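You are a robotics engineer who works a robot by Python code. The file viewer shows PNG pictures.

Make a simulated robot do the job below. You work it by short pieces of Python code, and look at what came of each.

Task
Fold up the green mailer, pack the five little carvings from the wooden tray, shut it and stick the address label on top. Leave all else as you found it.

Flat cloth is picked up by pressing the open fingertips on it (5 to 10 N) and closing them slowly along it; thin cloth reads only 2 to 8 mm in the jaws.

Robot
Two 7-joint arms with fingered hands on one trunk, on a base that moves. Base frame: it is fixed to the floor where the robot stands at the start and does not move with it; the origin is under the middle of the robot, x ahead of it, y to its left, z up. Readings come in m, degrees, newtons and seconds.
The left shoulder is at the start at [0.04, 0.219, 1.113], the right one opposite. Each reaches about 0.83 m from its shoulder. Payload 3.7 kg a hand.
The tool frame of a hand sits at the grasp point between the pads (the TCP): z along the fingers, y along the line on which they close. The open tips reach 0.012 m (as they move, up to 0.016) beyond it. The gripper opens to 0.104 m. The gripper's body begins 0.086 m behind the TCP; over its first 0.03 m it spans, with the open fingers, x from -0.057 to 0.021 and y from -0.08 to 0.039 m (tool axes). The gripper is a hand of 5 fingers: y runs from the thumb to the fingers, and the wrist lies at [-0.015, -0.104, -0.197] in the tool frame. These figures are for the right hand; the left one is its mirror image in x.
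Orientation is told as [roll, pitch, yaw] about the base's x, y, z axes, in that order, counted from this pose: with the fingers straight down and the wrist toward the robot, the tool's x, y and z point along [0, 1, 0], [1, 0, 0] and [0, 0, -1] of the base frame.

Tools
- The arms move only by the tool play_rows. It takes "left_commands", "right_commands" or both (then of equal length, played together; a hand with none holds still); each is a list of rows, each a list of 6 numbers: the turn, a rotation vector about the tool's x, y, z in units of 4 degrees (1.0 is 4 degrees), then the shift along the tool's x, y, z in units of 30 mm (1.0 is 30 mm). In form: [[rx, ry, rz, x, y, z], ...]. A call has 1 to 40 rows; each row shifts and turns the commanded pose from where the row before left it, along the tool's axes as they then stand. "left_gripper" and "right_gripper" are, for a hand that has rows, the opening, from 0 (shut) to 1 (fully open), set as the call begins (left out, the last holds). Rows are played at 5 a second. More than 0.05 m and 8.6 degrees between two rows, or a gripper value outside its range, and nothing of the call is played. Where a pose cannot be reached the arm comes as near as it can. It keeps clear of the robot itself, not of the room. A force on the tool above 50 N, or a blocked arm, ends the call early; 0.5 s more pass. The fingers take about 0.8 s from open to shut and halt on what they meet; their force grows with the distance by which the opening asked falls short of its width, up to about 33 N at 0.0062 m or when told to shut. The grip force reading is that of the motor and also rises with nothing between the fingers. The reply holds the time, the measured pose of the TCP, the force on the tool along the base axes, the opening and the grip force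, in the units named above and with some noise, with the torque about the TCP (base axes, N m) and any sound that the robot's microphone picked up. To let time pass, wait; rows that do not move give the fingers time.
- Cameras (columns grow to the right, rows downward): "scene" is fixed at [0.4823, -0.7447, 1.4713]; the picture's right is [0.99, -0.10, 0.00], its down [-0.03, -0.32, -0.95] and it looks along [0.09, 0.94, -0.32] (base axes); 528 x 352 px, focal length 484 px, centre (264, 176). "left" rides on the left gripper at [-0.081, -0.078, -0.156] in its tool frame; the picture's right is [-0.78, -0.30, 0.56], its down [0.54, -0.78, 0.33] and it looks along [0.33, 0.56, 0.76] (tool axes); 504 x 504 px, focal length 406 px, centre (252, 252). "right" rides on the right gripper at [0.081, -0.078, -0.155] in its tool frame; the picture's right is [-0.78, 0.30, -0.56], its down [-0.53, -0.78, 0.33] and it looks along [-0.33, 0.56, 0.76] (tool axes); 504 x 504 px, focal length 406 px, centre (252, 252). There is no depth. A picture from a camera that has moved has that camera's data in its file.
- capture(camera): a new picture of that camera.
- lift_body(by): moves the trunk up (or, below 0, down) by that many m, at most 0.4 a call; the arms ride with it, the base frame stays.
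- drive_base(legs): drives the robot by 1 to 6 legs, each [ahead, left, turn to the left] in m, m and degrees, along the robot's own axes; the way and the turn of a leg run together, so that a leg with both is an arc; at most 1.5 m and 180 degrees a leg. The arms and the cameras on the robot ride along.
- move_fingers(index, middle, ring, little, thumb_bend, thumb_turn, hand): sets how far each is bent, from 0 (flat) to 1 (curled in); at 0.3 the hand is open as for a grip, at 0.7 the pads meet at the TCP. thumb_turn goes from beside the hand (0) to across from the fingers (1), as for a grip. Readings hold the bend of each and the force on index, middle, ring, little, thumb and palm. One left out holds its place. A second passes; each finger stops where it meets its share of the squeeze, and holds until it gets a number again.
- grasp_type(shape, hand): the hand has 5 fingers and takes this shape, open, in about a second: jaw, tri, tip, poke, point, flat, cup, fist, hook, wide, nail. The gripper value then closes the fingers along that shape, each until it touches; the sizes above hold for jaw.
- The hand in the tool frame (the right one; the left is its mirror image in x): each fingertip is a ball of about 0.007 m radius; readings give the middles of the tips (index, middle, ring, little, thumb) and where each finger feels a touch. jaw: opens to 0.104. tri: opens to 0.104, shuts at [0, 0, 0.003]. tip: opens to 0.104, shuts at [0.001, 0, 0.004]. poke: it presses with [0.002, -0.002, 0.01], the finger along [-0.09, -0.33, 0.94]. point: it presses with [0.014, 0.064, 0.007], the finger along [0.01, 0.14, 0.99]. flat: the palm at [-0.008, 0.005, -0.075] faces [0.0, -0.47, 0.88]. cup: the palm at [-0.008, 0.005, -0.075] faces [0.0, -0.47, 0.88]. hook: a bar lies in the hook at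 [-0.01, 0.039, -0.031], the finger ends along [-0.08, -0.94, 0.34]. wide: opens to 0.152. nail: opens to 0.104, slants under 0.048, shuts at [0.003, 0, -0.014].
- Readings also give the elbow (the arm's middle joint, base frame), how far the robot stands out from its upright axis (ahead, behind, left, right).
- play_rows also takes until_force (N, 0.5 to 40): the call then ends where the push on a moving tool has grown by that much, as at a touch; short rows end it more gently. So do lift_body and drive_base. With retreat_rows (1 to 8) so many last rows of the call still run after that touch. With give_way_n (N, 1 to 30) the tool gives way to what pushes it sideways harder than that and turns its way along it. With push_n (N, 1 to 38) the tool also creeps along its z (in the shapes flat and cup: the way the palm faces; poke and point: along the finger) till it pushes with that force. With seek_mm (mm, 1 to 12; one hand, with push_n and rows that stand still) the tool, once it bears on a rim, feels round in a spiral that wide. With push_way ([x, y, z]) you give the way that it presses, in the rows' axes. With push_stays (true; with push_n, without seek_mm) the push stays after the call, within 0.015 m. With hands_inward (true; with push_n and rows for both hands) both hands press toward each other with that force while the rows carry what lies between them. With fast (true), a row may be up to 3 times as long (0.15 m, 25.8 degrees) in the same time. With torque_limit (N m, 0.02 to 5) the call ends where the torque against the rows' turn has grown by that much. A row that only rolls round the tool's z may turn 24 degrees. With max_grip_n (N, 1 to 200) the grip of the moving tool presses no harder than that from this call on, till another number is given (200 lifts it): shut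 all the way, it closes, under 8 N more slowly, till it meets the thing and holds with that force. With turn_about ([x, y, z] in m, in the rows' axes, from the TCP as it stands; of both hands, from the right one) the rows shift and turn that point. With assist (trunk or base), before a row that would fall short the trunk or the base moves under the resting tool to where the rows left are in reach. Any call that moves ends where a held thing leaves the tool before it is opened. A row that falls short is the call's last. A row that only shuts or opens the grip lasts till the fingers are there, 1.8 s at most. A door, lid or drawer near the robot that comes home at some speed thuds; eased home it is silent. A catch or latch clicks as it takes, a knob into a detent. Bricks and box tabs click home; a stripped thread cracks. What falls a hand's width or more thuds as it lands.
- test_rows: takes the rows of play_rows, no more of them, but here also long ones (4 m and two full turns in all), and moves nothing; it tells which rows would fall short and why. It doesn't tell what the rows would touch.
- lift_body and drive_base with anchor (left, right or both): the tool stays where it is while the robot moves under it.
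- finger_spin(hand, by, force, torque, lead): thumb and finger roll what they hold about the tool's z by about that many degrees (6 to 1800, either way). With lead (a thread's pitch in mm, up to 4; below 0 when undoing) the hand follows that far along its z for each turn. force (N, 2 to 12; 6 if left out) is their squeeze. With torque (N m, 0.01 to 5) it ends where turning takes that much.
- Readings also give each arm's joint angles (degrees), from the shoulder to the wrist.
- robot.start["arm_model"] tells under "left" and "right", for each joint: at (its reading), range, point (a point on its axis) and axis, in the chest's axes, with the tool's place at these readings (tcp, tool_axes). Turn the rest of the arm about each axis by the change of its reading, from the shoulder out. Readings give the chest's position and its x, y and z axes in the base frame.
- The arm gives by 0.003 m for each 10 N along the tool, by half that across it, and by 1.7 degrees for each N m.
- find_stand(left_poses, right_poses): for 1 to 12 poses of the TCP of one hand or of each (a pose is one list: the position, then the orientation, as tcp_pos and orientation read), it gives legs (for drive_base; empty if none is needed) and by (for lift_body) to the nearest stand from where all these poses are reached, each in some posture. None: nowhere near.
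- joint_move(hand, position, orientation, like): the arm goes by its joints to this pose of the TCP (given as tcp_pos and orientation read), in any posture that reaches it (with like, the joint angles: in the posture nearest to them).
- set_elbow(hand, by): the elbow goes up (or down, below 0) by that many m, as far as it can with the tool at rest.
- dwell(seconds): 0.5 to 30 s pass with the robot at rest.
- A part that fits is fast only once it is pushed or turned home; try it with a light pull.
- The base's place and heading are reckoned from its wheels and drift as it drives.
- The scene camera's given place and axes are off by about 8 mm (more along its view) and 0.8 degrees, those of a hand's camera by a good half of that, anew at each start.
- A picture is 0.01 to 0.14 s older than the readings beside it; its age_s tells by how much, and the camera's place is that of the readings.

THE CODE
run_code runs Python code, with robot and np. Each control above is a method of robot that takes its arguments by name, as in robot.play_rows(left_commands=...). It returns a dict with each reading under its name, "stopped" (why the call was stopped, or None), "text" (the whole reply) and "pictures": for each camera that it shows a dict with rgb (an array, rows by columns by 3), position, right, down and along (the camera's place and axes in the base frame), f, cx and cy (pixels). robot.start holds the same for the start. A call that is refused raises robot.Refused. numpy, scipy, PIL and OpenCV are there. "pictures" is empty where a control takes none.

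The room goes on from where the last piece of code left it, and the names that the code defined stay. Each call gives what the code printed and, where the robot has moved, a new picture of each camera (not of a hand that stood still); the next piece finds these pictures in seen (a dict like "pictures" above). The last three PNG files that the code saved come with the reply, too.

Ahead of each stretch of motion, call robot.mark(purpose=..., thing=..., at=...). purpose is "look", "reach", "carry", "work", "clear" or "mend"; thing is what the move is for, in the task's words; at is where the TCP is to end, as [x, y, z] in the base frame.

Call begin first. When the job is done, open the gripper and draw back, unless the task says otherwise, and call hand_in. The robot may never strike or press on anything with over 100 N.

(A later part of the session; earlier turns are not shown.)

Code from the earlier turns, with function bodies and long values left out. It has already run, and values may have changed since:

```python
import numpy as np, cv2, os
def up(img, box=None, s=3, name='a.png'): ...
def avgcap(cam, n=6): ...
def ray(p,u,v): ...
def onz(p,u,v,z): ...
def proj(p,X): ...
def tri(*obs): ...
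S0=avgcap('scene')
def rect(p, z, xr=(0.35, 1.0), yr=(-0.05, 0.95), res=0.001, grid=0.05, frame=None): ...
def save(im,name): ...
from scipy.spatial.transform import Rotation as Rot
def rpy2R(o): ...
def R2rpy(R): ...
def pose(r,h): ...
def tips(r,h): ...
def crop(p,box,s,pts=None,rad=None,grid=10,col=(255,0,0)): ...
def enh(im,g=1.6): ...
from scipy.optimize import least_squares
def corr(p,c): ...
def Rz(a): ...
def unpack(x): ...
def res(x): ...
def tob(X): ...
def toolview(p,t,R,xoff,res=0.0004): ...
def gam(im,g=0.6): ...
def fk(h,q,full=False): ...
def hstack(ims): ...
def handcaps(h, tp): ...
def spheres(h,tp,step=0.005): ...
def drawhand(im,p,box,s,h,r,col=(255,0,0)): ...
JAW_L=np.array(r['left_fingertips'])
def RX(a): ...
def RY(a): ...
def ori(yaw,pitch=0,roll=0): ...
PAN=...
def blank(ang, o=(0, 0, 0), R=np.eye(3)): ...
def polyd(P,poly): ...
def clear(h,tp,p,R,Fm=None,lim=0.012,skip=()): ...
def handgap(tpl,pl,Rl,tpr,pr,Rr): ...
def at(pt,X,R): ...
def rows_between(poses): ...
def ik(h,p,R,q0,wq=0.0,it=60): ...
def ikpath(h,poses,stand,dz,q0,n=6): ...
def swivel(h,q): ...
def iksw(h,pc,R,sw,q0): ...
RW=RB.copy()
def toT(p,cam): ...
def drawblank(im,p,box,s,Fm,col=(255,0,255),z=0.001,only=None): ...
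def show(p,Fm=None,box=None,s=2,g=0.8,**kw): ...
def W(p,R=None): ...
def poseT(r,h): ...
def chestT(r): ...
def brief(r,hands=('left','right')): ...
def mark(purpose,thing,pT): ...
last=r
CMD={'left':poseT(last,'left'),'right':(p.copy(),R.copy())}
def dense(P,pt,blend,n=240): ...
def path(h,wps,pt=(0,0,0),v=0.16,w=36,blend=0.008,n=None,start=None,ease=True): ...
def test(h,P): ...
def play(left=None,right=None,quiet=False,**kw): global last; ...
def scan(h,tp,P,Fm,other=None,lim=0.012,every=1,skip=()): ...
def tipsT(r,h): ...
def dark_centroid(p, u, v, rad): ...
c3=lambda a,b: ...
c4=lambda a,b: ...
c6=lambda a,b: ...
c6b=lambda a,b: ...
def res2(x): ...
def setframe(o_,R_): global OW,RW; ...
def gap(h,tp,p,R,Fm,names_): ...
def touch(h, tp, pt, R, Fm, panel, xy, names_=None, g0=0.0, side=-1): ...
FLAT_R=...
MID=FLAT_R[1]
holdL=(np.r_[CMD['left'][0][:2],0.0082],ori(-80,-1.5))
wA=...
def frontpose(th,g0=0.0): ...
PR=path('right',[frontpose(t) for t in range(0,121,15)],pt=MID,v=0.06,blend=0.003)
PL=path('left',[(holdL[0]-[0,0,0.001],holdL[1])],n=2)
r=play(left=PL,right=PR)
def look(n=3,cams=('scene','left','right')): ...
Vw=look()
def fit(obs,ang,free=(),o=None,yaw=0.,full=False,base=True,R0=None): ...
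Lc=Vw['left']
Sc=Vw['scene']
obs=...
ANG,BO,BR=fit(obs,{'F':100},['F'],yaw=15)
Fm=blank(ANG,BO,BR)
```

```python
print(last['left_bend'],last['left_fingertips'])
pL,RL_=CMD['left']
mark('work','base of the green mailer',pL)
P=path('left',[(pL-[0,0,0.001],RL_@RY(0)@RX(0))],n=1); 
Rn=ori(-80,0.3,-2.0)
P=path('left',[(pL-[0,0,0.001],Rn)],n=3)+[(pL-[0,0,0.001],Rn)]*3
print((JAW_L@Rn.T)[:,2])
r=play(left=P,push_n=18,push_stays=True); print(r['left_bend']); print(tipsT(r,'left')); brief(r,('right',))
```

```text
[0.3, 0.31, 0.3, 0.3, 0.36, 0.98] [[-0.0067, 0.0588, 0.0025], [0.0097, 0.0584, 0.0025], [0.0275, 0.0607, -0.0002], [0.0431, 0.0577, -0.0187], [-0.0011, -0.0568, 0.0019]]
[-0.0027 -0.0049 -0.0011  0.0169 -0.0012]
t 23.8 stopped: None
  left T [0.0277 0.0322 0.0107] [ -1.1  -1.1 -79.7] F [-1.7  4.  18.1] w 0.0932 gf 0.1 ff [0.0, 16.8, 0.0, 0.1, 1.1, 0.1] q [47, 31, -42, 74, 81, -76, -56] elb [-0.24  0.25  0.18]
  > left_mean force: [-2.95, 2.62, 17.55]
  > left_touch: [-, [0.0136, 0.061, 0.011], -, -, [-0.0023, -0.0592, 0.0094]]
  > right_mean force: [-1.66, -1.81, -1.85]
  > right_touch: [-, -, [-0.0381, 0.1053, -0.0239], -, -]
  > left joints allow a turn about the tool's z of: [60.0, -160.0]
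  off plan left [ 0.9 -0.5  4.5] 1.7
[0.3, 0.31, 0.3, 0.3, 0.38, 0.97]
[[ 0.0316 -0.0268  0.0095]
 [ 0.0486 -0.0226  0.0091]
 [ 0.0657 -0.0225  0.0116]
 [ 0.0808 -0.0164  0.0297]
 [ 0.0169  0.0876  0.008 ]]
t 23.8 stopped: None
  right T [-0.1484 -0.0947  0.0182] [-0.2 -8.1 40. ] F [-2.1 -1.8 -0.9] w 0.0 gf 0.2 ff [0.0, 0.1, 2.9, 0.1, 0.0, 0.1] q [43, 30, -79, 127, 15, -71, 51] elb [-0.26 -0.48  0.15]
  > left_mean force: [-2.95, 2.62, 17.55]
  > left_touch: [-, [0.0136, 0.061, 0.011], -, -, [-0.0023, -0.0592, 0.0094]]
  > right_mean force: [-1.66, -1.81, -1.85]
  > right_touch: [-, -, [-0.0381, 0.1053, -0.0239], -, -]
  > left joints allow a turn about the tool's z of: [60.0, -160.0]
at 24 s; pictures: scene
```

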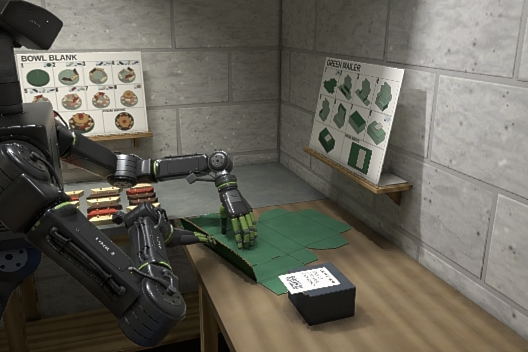

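```python
def yawof(R): return np.degrees(np.arctan2(R[1,0],R[0,0]))
by=yawof(BR)
def frontpose(th,g0=0.0):
    s=np.clip((th-72)/30,0,1)
    return touch('right',FLAT_R,MID,ori(40+s*9,-8+s*3),blank({'F':th},BO,BR),'F',(-0.076-0.050,0.002),['F','eFR'],g0)
print((tipsT(last,'right')-BO)@BR)
wps=[frontpose(t) for t in (80,90,100,110,121)]
for w_,t in zip(wps,(80,90,100,110,121)): print((w_[0]+w_[1]@MID-BO)@BR,clear('right',FLAT_R,*w_,blank({'F':t},BO,BR),0.01))
print(handgap(JAW_L,*CMD['left'],FLAT_R,*wps[-1]),clear('left',last['left_fingertips'],*poseT(last,'left'),blank({'F':121},BO,BR),0.03))
PR=path('right',wps,pt=MID,v=0.04,blend=0.003); PR+=[PR[-1]]*2
mark('work','front wall of the green mailer',PR[-1][0])
r=play(right=PR); brief(r,('left',))
Vw=look(); Fm=blank({'F':120},BO,BR)
save(hstack([show(Vw['left'],Fm,None,2),show(Vw['scene'],Fm,(170,190,370,335),4)]),'a.png')
```

```text
[[-0.1267  0.0181  0.0564]
 [-0.1082  0.0019  0.0528]
 [-0.1079 -0.022   0.0586]
 [-0.1199 -0.0519  0.0658]
 [-0.1768  0.0271  0.0733]]
[-0.0957  0.002   0.0473] F:ring 0
[-0.0873  0.002   0.05  ] F:ring -0
[-0.0785  0.002   0.0512] F:ring 0
[-0.0685  0.002   0.0505] F:ring -0
[-0.0576  0.002   0.0473] F:ring -0
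(27, 'index', 'ring') table:thumb 2 base:thumb 0 F:index 18 SL:thumb 13
t 26.4 stopped: None
  right T [-0.0931 -0.0929  0.02  ] [-0.2 -5.  48.8] F [-3.8 -2.  -1. ] w 0.0 gf 0.1 ff [0.0, 0.0, 5.4, 0.0, 0.1, 0.0] q [52, 29, -78, 115, 34, -61, 36] elb [-0.23 -0.48  0.18]
  > left_mean force: [-4.87, 4.86, 18.83]
  > left_touch: [-, [0.0124, 0.0621, 0.0105], -, -, [-0.0033, -0.0598, 0.0088]]
  > right_mean force: [-2.99, -3.91, -0.32]
  > right_touch: [-, -, [-0.0355, 0.1041, -0.0219], -, -]
  > right joints allow a turn about the tool's z of: [70.0, -200.0]
  off plan right [-2.2 -1.3 -0.8] 0.3
t 26.4 stopped: None
  left T [0.0279 0.033  0.0097] [ -1.   -1.4 -79.9] F [-2.7  5.7 17.8] w 0.0936 gf 0.1 ff [0.0, 16.7, 0.0, 0.0, 1.9, 0.0] q [47, 31, -42, 74, 81, -77, -57] elb [-0.24  0.25  0.18]
  > left_mean force: [-4.87, 4.86, 18.83]
  > left_touch: [-, [0.0124, 0.0621, 0.0105], -, -, [-0.0033, -0.0598, 0.0088]]
  > right_mean force: [-2.99, -3.91, -0.32]
  > right_touch: [-, -, [-0.0355, 0.1041, -0.0219], -, -]
  > right joints allow a turn about the tool's z of: [70.0, -200.0]
at 27 s; pictures: scene, right, a.png
```

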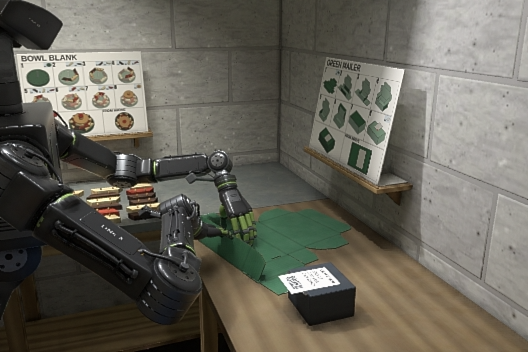

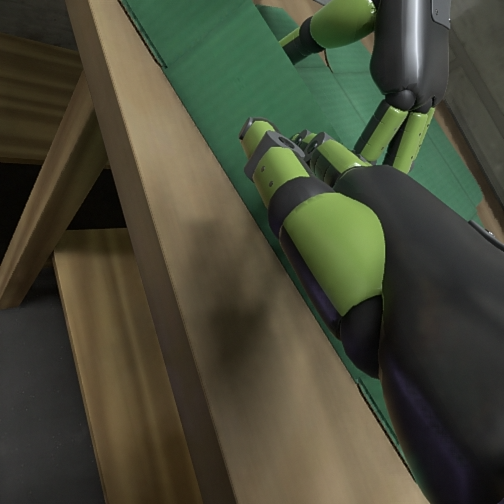

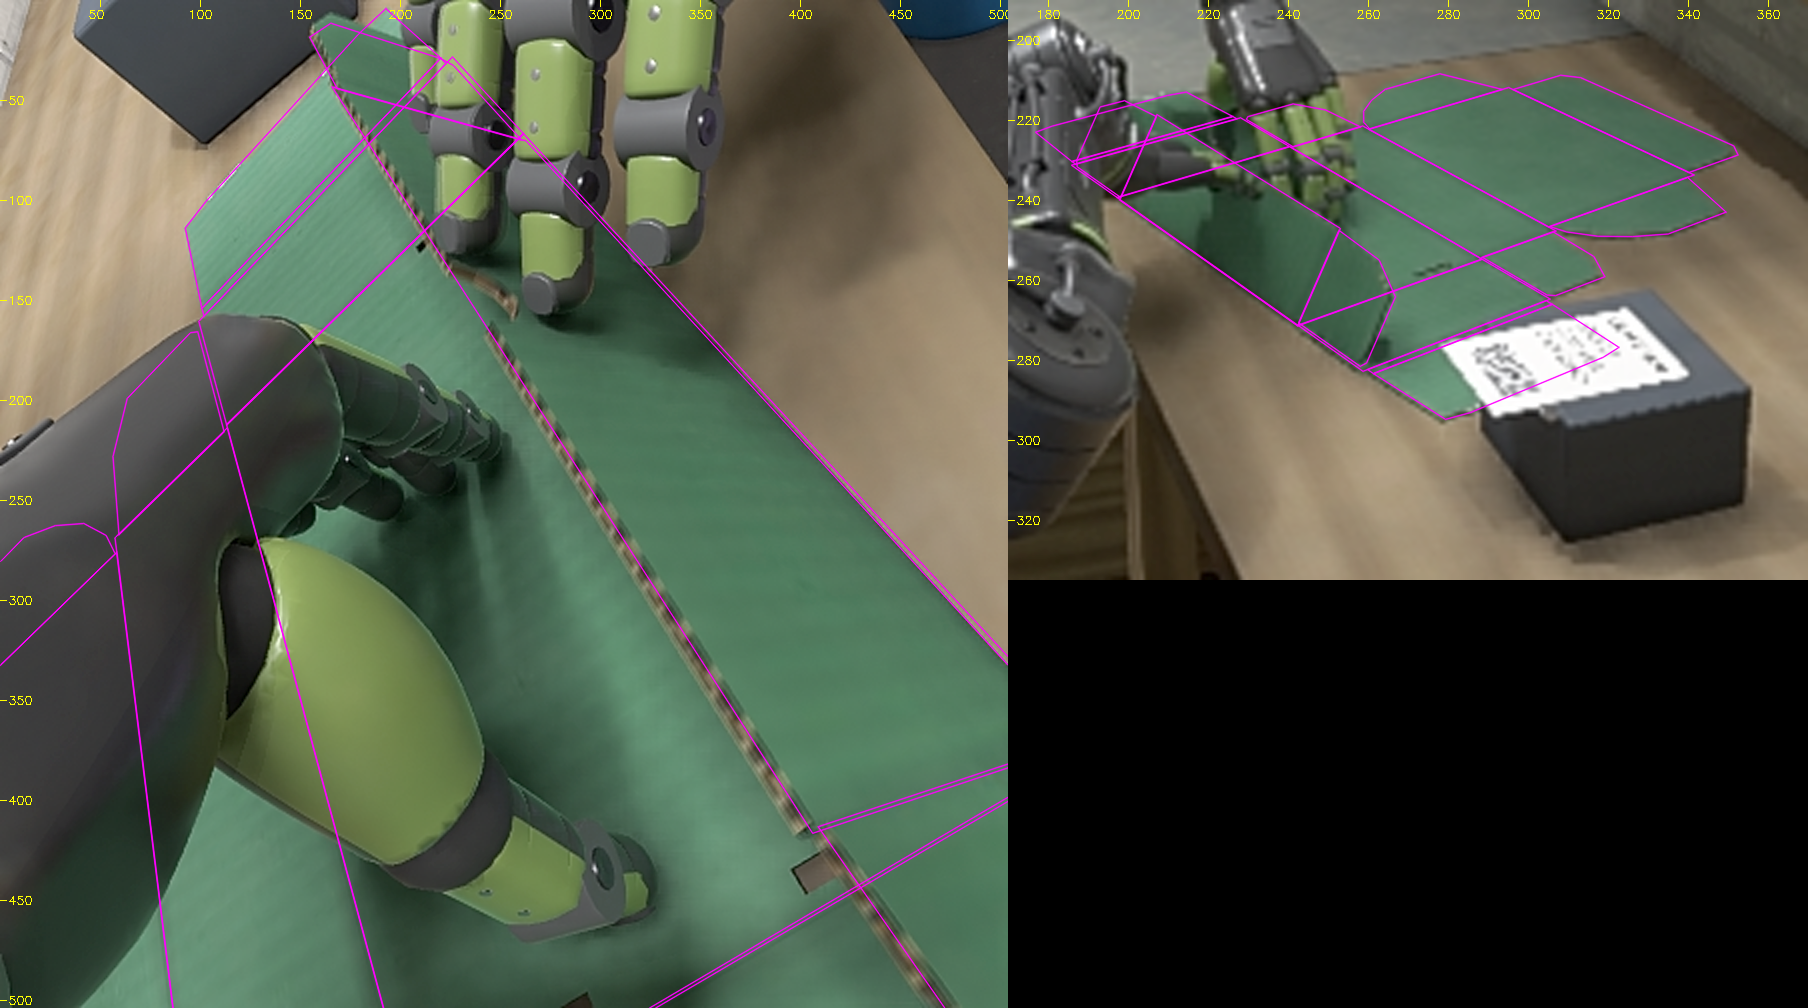

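```python
def frontpose(th,g0=0.0):
    return touch('right',FLAT_R,MID,ori(49,-5),blank({'F':th},BO,BR),'F',(-0.076-0.050,0.002),['F','eFR'],g0)
PR=path('right',[frontpose(t) for t in (110,100,90,80,70)],pt=MID,v=0.05,blend=0.003); PR+=[PR[-1]]*2
mark('clear','front wall of the green mailer',PR[-1][0])
r=play(right=PR)
Vw=look(); Fm=blank({'F':85},BO,BR)
save(hstack([show(Vw['left'],Fm,None,2),show(Vw['scene'],Fm,(170,190,370,335),4)]),'a.png')
```

```text
t 29.7 stopped: None
  right T [-0.1384 -0.1042  0.0246] [-0.9 -8.4 49.3] F [-3.1 -2.3 13.4] w 0.0 gf 0.0 ff [0.0, 0.0, 14.4, 0.0, 0.1, 0.0] q [47, 34, -79, 125, 24, -62, 41] elb [-0.25 -0.5   0.18]
  > left_mean force: [-3.35, 5.27, 17.46]
  > left_touch: [-, [0.0137, 0.0624, 0.0113], -, -, [-0.0016, -0.0574, 0.0094]]
  > right_mean force: [-2.97, -3.01, 12.17]
  > right_touch: [-, -, [-0.0364, 0.1064, -0.0256], -, -]
  > right joints allow a turn about the tool's z of: [80.0, -220.0]
  off plan right [-0.2  1.8  9.3] 3.5
at 30 s; pictures: scene, right, a.png
```

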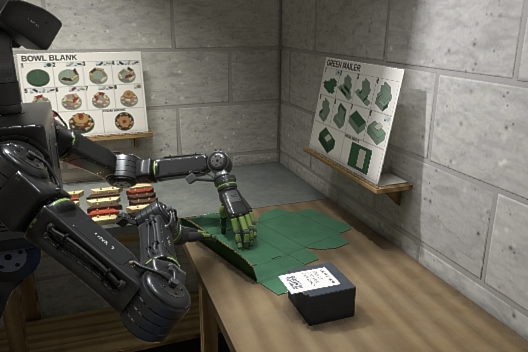

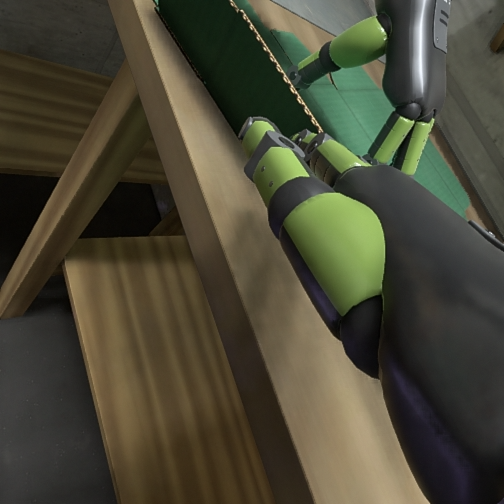

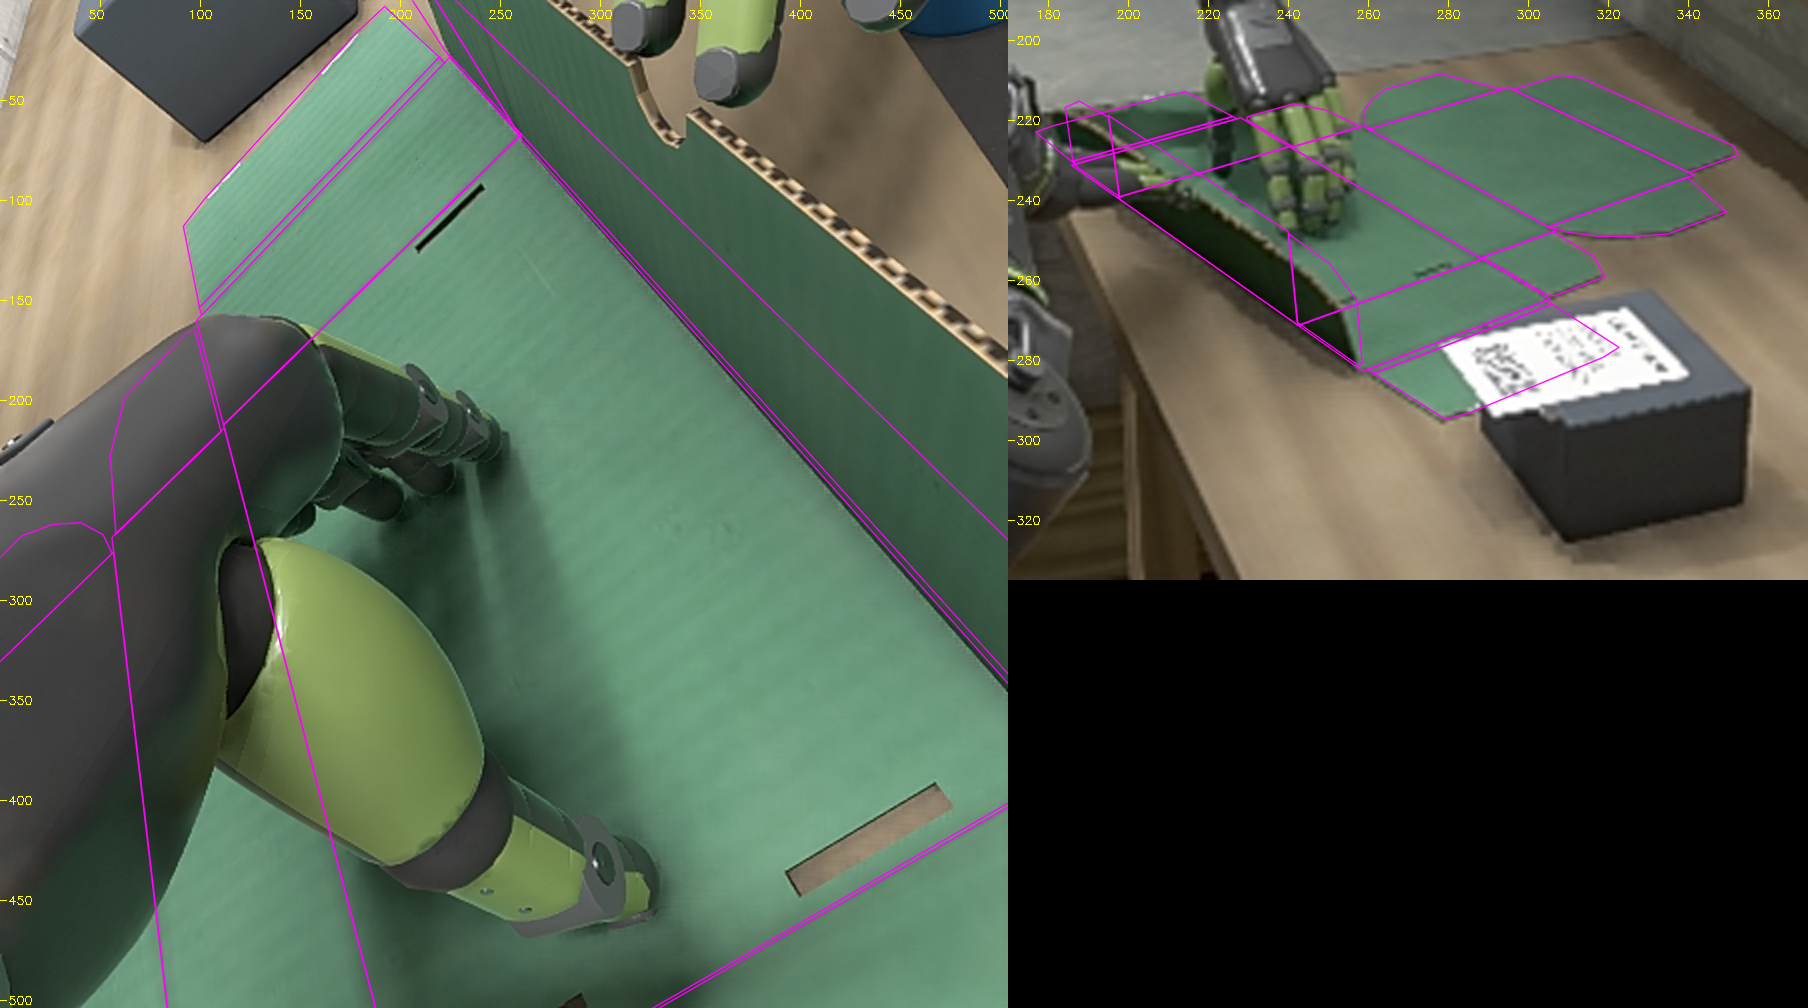

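```python
print((tipsT(last,'right')-BO)@BR); p_,R_=poseT(last,'right'); print((p_+R_@np.array([-0.0364,0.1064,-0.0256])-BO)@BR)
pR,RR=CMD['right']
PR=path('right',[(pR+[0,0,0.011],RR),(pR+BR@np.array([-0.02,0,0.012]),RR)],v=0.04,blend=0.002); PR+=[PR[-1]]*2
mark('mend','front wall of the green mailer',PR[-1][0])
r=play(right=PR)
Vw=look(); Fm=blank({'F':75},BO,BR)
save(hstack([show(Vw['left'],Fm,None,2),show(Vw['scene'],Fm,(170,190,370,335),4)]),'a.png')
```

```text
[[-0.1288  0.0186  0.0631]
 [-0.1069  0.0053  0.0614]
 [-0.1031 -0.0175  0.0659]
 [-0.111  -0.0494  0.0732]
 [-0.1799  0.0196  0.0794]]
[-0.0944 -0.0169  0.0671]
t 33.1 stopped: None
  right T [-0.1582 -0.112   0.0269] [ 0.1 -5.1 49. ] F [-0.4  0.1 -0.3] w 0.0 gf 0.0 ff [0.0, 0.0, 0.0, 0.0, 0.0, 0.1] q [48, 35, -79, 129, 27, -66, 42] elb [-0.26 -0.5   0.18]
  > left_mean force: [-3.9, 3.99, 18.89]
  > left_touch: [-, [0.0128, 0.0623, 0.0111], -, -, [-0.0021, -0.0603, 0.0089]]
  > right_mean force: [-1.09, -0.09, 1.21]
  > right joints allow a turn about the tool's z of: [60.0, -230.0]
  off plan right [-0.9 -0.2 -0.4] 0.2
at 34 s; pictures: scene, right, a.png
```

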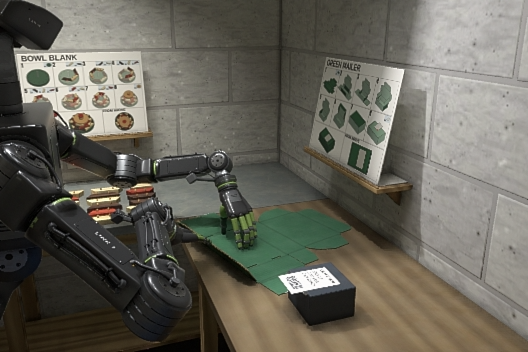

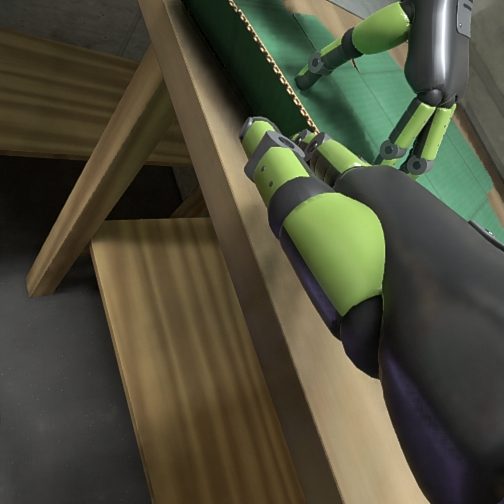

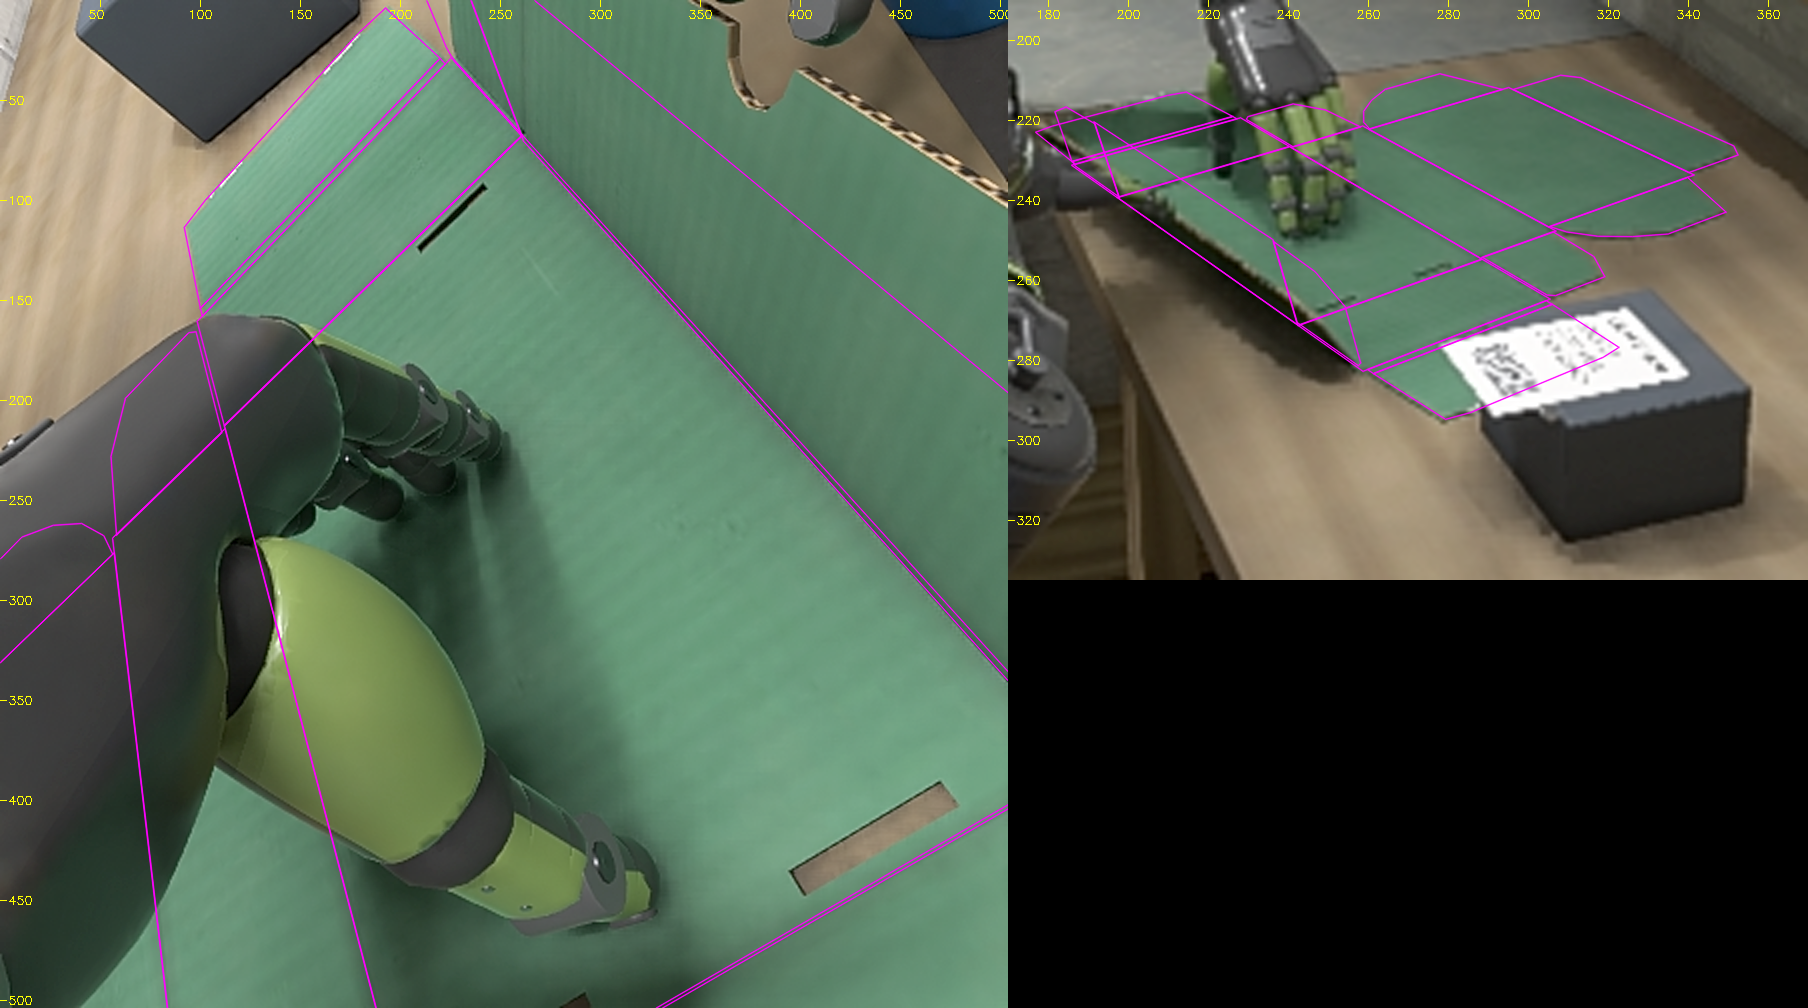

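```python
Lc=Vw['left']
obs=[(Lc,'F',(-.144,.011),(400,35)),(Lc,'F',(-.144,-.011),(364,11)),(Lc,'F',(-.133,0),(380,54))]
ANG,_,_=fit(obs,{'F':55},['F'],yaw=by,base=False)
r=robot.dwell(seconds=4); last=r; brief(r,())
V2=look(3,('left',))
save(hstack([show(Lc,blank(ANG,BO,BR),(330,0,504,130),4),show(V2['left'],blank(ANG,BO,BR),(330,0,504,130),4)]),'a.png')
```

```text
fit o [ 0.0404 -0.0071 -0.001 ] rpy [ 0.   0.  16.9] {'F': 54.8} res [ 0.7  0.5  2.8  2.7 -3.4  0.3]
t 39.9 stopped: None
  > left_mean force: [-4.69, 4.35, 19.05]
  > left_touch: [-, [0.0131, 0.0617, 0.0113], -, -, [-0.0029, -0.0609, 0.0097]]
  > right_mean force: [0.01, 0.08, 0.12]
at 40 s; pictures: scene, a.png
```

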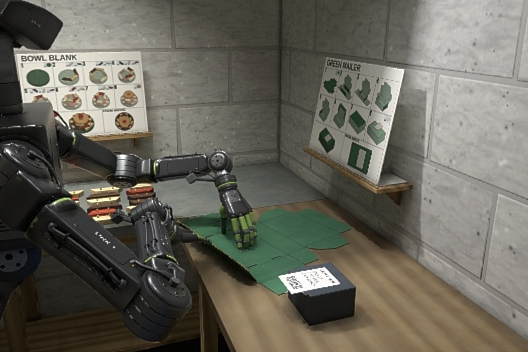

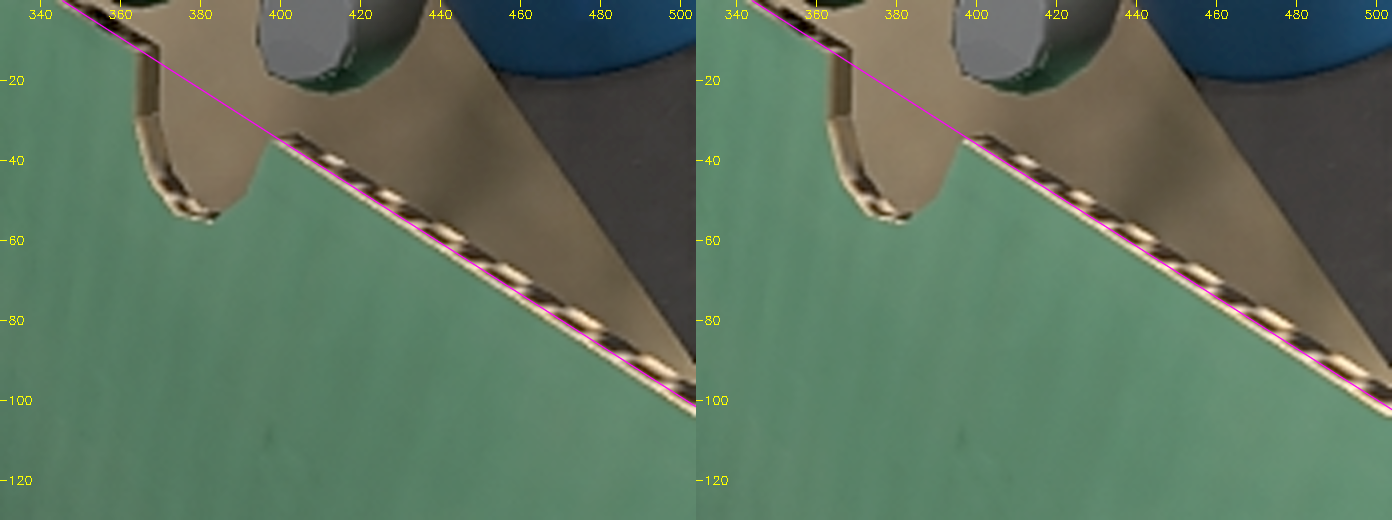

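```python
def BP(X,R=None):   # blank frame -> table frame
    X=BO+[0,0,0.001]+BR@np.asarray(X,float)
    return X if R is None else (X,BR@R)
def toB(X): return (np.asarray(X)-BO-[0,0,0.001])@BR
ANG={'F':54.5}
CMD['left']=(poseT(last,'left')[0]-[0,0,0.004],CMD['left'][1])
print(toB(CMD['left'][0]),toB(tipsT(last,'left')))
hold2=BP((0.045,0.036,0.013),ori(-92,-1.5,3))
PL=path('left',[(CMD['left'][0]+[0,0,0.014],CMD['left'][1]),(hold2[0]+[0,0,0.007],hold2[1]),hold2],v=0.08,blend=0.003)
print(len(PL),test('left',PL))
def frontpose(th,g0=0.0,rad=0.045):
    pit=np.interp(th,[55,155,180],[-20,14,18])
    return touch('right',FLAT_R,MID,BR@ori(24,pit),blank({'F':th},BO,BR),'F',(-0.076-rad,-0.02),['F','eFR'],g0)
pR,RR=CMD['right']
wA=[at(MID,BP((-0.140,-0.012,0.045)),BR@ori(27,-14)),frontpose(54.5,0.005)]
PR=path('right',wA,pt=MID,v=0.08,blend=0.004); print(len(PR)); scan('right',FLAT_R,PR,blank(ANG,BO,BR),None,0.008)
ths=(55,70,85,100,115,130,143,156)
wps=[frontpose(t) for t in ths]
for w_,t in zip(wps,ths): print(t,toB(w_[0]+w_[1]@MID),clear('right',FLAT_R,*w_,blank({'F':t},BO,BR),0.01),handgap(JAW_L,*hold2,FLAT_R,*w_),clear('left',JAW_L,*hold2,blank({'F':t},BO,BR),0.03,('table','base','SL','B')))
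print(test('right',path('right',wA+wps,pt=MID)))
```

```text
[0.0004 0.0423 0.0061] [[-0.013  -0.0154  0.0091]
 [ 0.0044 -0.018   0.0081]
 [ 0.0208 -0.0212  0.0112]
 [ 0.037  -0.0196  0.0293]
 [ 0.0059  0.0982  0.008 ]]
7 every row is in reach
7
   row 0 F:ring 1 
   row 1 F:ring 2 
   row 2 F:ring 8 
   row 5 F:ring 6 
   row 6 F:ring 5 
55 [-0.1108 -0.02    0.0296] F:ring 0 (131, 'index', 'middle') eBL:thumb 30
70 [-0.1013 -0.02    0.0377] F:ring -0 (121, 'index', 'middle') eBL:thumb 30
85 [-0.0896 -0.02    0.043 ] F:ring 0 (109, 'index', 'middle') eBL:thumb 30
100 [-0.0766 -0.02    0.0448] F:ring -0 (96, 'index', 'middle') eBL:thumb 30
115 [-0.0642 -0.02    0.0432] F:middle -0 (84, 'index', 'middle') eBL:thumb 30
130 [-0.0532 -0.02    0.0386] F:middle 0 (73, 'index', 'middle') eBL:thumb 30
143 [-0.0449 -0.02    0.0325] F:middle 0 (65, 'index', 'middle') eBL:thumb 30
156 [-0.0381 -0.02    0.0246] F:middle -0 (58, 'index', 'ring') eBL:thumb 30
every row is in reach
at 43 s; pictures: scene
```

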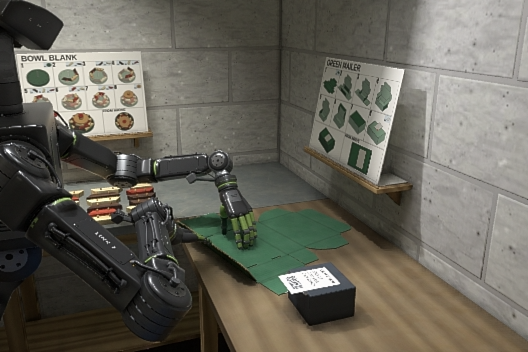

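```python
mark('reach','front wall of the green mailer',PR[-1][0])
r=play(left=PL,right=PR); print(toB(tipsT(r,'left')))
def resync(h):
    CMD[h]=poseT(last,h)
if np.linalg.norm(poseT(r,'left')[0]-CMD['left'][0])>0.002: resync('left')
def press(h,N,n=5,**kw):
    r=play(**{h:[CMD[h]]*(n+1)},push_n=N,push_stays=True,**kw); p,R=poseT(r,h)
    CMD[h]=(p+CMD[h][1][:,2]*N*0.0003,CMD[h][1]); return r
mark('work','base of the green mailer',hold2[0])
r=press('left',16); print(toB(tipsT(r,'left')))
```

```text
t 44.5 stopped: None
  left T [0.072  0.0405 0.0098] [  3.2  -1.4 -75.1] F [-1.1 -0.2  4.9] w 0.0989 gf 0.1 ff [0.0, 3.2, 0.0, 0.0, 1.2, 0.1] q [50, 28, -42, 68, 78, -72, -58] elb [-0.23  0.24  0.19]
  right T [-0.141  -0.1116 -0.0256] [  0.2 -19.8  41.1] F [-0.8 -0.1 -0.5] w 0.0 gf 0.1 ff [0.0, 0.0, 0.0, 0.0, 0.1, 0.1] q [30, 38, -77, 123, -6, -50, 54] elb [-0.32 -0.52  0.13]
  > left_touch: [-, [0.0068, 0.0625, 0.0103], -, -, [-0.0009, -0.0599, 0.0081]]
  > left joints allow a turn about the tool's z of: [50.0, -200.0]
  > right joints allow a turn about the tool's z of: [100.0, -80.0]
  off plan left [-1.1  0.  -3.2] 0.2
  off plan right [-0.1 -0.1 -0.9] 0.4
[[ 0.0354 -0.0223  0.0084]
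 [ 0.053  -0.0234  0.0087]
 [ 0.0694 -0.0252  0.0131]
 [ 0.084  -0.0222  0.0323]
 [ 0.0462  0.0965  0.0077]]
t 46.0 stopped: None
  left T [0.0724 0.0408 0.0093] [  3.4  -1.7 -75.2] F [-4.4  3.9 16.9] w 0.0968 gf 0.0 ff [0.1, 9.5, 0.0, 0.0, 7.9, 0.1] q [49, 28, -41, 67, 78, -72, -59] elb [-0.23  0.24  0.18]
  > left_mean force: [-3.48, 0.91, 13.28]
  > left_touch: [-, [0.0057, 0.0624, 0.0109], -, -, [-0.0033, -0.0645, 0.0068]]
  > right_mean force: [0.32, -0.07, -0.08]
  > left joints allow a turn about the tool's z of: [50.0, -200.0]
  off plan left [ 0.4  0.3 -0.5] 0.4
[[ 0.0358 -0.0221  0.0082]
 [ 0.0524 -0.0228  0.0076]
 [ 0.0697 -0.025   0.013 ]
 [ 0.0843 -0.022   0.0323]
 [ 0.0467  0.0966  0.0069]]
at 46 s; pictures: scene, right, left
```

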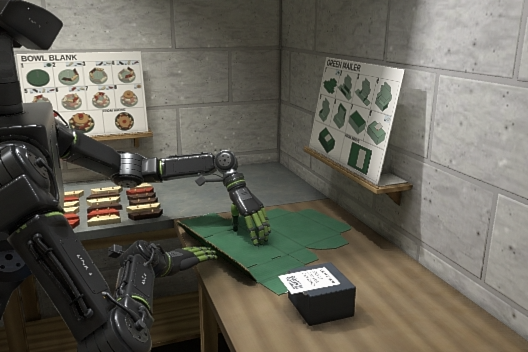

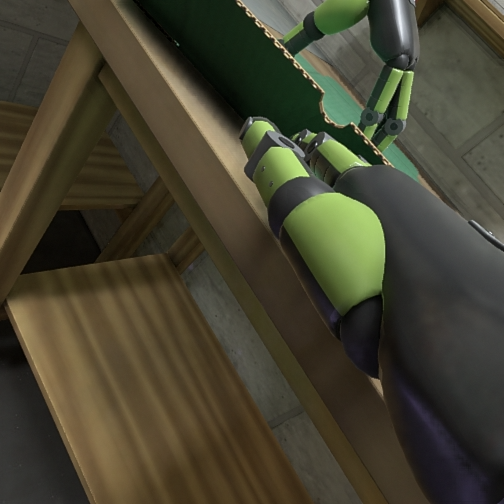

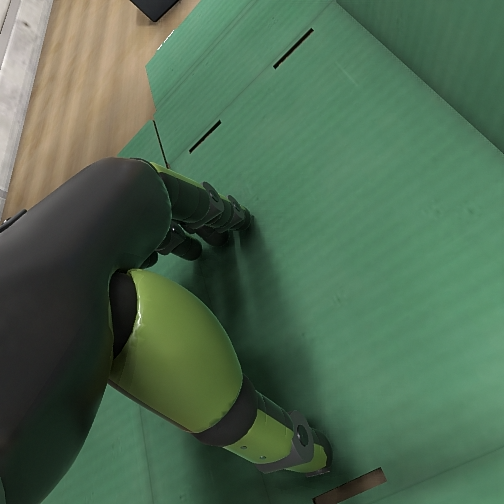

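```python
Vw=look(2,('left',)); Lc=Vw['left']
obs=[(Lc,'base',(-.0398,-.1116),dark_centroid(Lc,293,49,36)),(Lc,'base',(.0398,-.1116),dark_centroid(Lc,205,137,30)),(Lc,'base',(.0398,.1116),(349.5,487))]
_,o_,R_=fit(obs,ANG,[],yaw=by)
assert np.linalg.norm(o_-BO)<0.005
PR=path('right',wps,pt=MID,v=0.05,blend=0.003); PR+=[PR[-1]]*3
mark('work','front wall of the green mailer',PR[-1][0])
r=play(right=PR); print(toB(tipsT(r,'right')))
Vw=look(); Fm=blank({'F':155},BO,BR)
save(hstack([show(Vw['left'],Fm,None,2),show(Vw['scene'],Fm,(170,190,370,335),4)]),'a.png')
```

```text
fit o [ 0.0409 -0.0077 -0.001 ] rpy [ 0.   0.  16.8] {} res [-1.4 -0.8 -0.2 -1.5  0.2  0.8]
t 51.4 stopped: None
  right T [-0.0822 -0.0976  0.0389] [ 0.1 12.9 41.6] F [-12.1  -6.7   8.7] w 0.0 gf 0.0 ff [0.0, 15.8, 0.1, 0.0, 0.0, 0.1] q [60, 20, -75, 104, 49, -80, 37] elb [-0.19 -0.43  0.21]
  > left_mean force: [1.96, 4.0, 14.79]
  > left_touch: [-, [0.008, 0.0627, 0.0111], -, -, [-0.0015, -0.0647, 0.0065]]
  > right_mean force: [-9.46, -9.07, 9.86]
  > right_touch: [-, [-0.0152, 0.1124, -0.0168], -, -, -]
  > right joints allow a turn about the tool's z of: [140.0, -130.0]
  off plan right [-5.3 -0.2  4.9] 1.5
[[-0.0589  0.0012  0.0408]
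 [-0.0443 -0.0152  0.0316]
 [-0.0395 -0.0384  0.0408]
 [-0.0458 -0.0666  0.0569]
 [-0.1011  0.0125  0.072 ]]
at 52 s; pictures: scene, right, left, a.png
```

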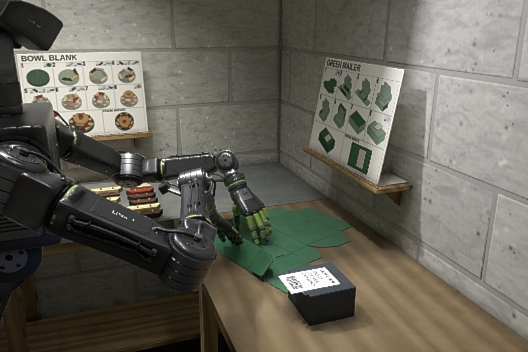

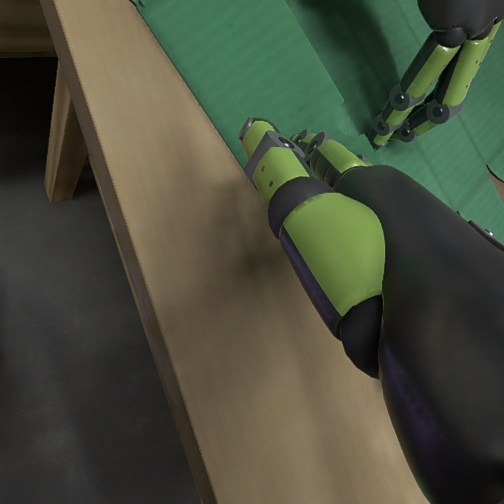

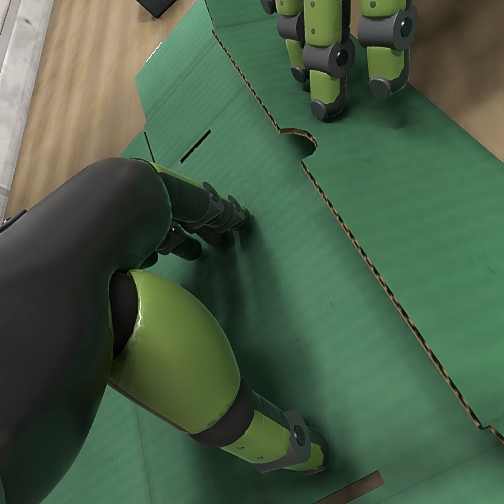

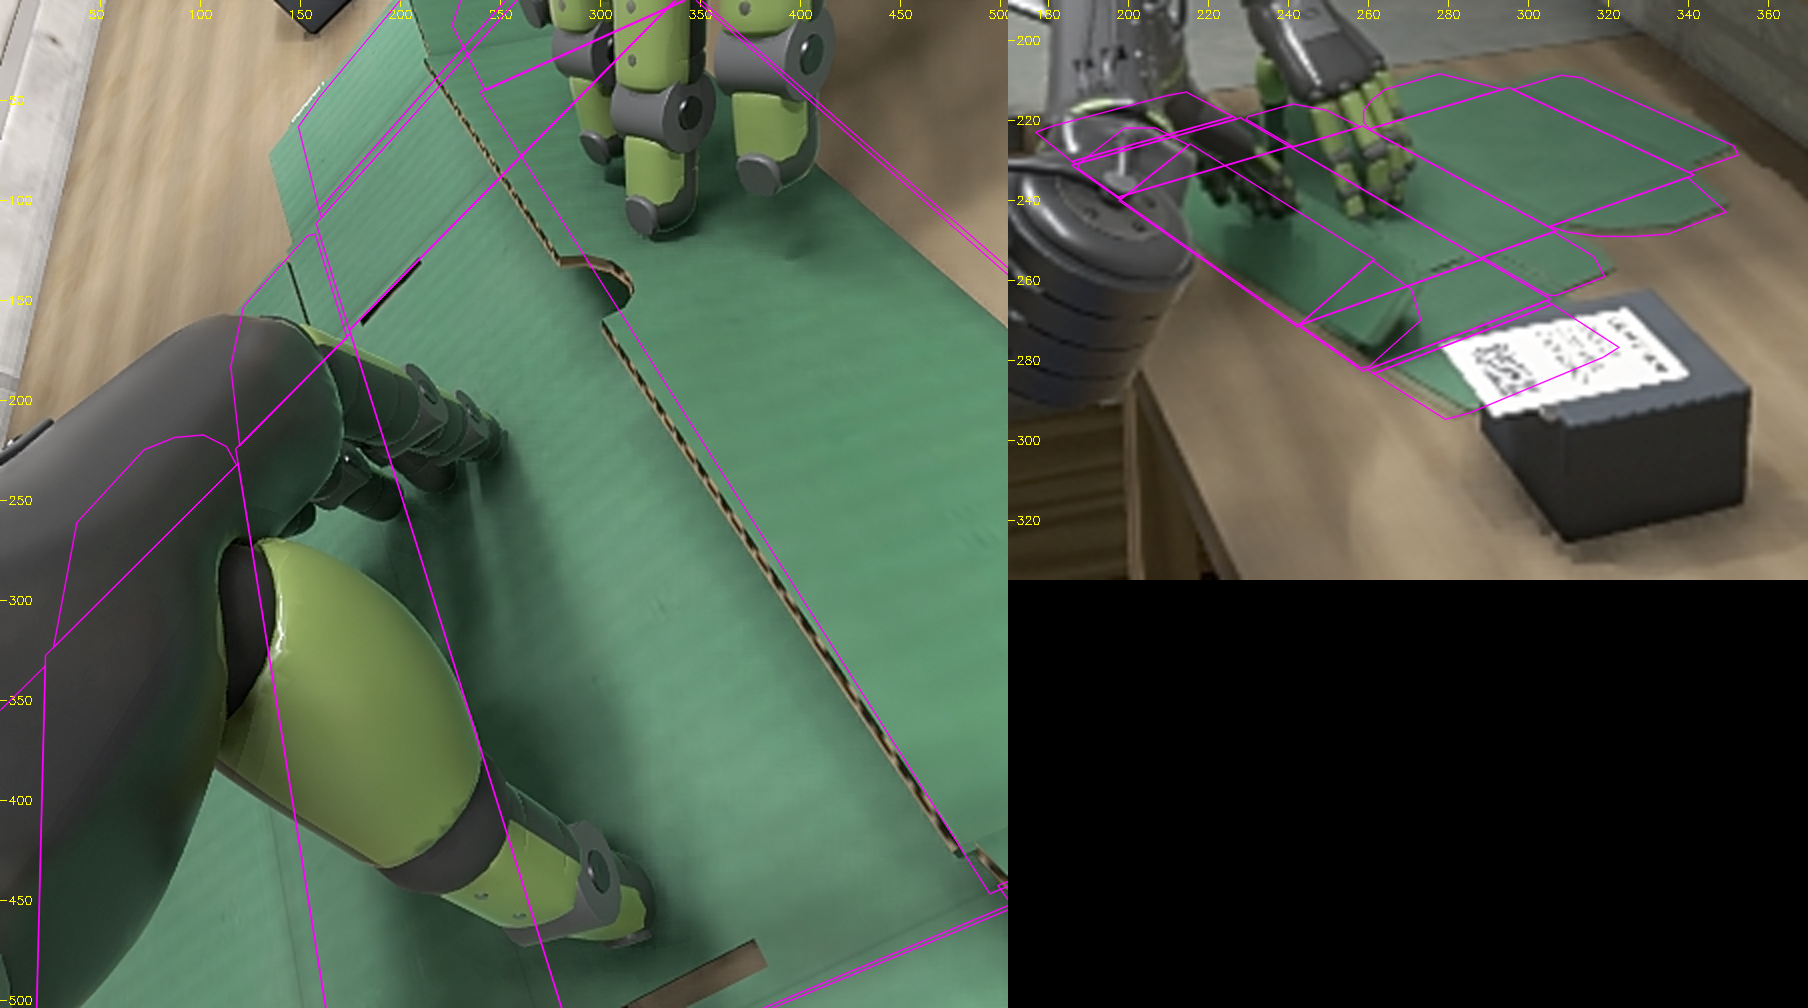

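```python
Lc=Vw['left']; Rc=Vw['right']; Sc=Vw['scene']
obs=[(Lc,'base',(.0398,-.1116),dark_centroid(Lc,195,146,30)),(Lc,'IR',(.0692,-.260),(134.5,77)),(Lc,'base',(.076,-.117),(155,163)),(Lc,'base',(.0248,.1116),(380.5,476.5)),
(Lc,'F',(-.144,.011,0),(301.5,162)),(Lc,'F',(-.144,-.011,0),(279,131)),(Lc,'F',(-.144,.1155,0),(479,427.5)),(Lc,'F',(-.144,-.1155,0),(212,31)),(Sc,'eBR',(.126,-.186),(170+(1614-1008)/4,190+270/4))]
ANG,BO,BR=fit(obs,{'F':135},['F'],yaw=by); by=yawof(BR); Fm=blank(ANG,BO,BR)
print(BR.T@RW.T@np.array(last['right_mean force']), toB(poseT(last,'right')[0]+poseT(last,'right')[1]@np.array([-0.0152,0.1124,-0.0168])))
print([np.round(Fm['IR'][1]+Fm['IR'][0]@np.array([x_,y_,0]),3) for x_,y_ in PAN['IR'][3]])
save(hstack([show(Lc,Fm,None,2),show(Rc,Fm,(100,0,504,300),2)]),'a.png')
```

```text
fit o [ 0.0519 -0.0078 -0.001 ] rpy [ 0.   0.  18.6] {'F': 140.7} res [ 0.9  0.5  2.1  0.1  6.9 13.4 -5.  -1.7  1.9  0.9  3.6  0.6 -0.3 -2.3  3.1 -0.4  2.2 -0. ]
[-12.8635  -2.5076   9.86  ] [-0.0455 -0.012   0.0302]
[array([ 0.045, -0.214, -0.001]), array([ 0.182, -0.168, -0.001]), array([ 0.2  , -0.232, -0.001]), array([ 0.186, -0.24 , -0.001]), array([ 0.086, -0.274, -0.001]), array([ 0.069, -0.276, -0.001])]
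at 52 s; pictures: a.png
```

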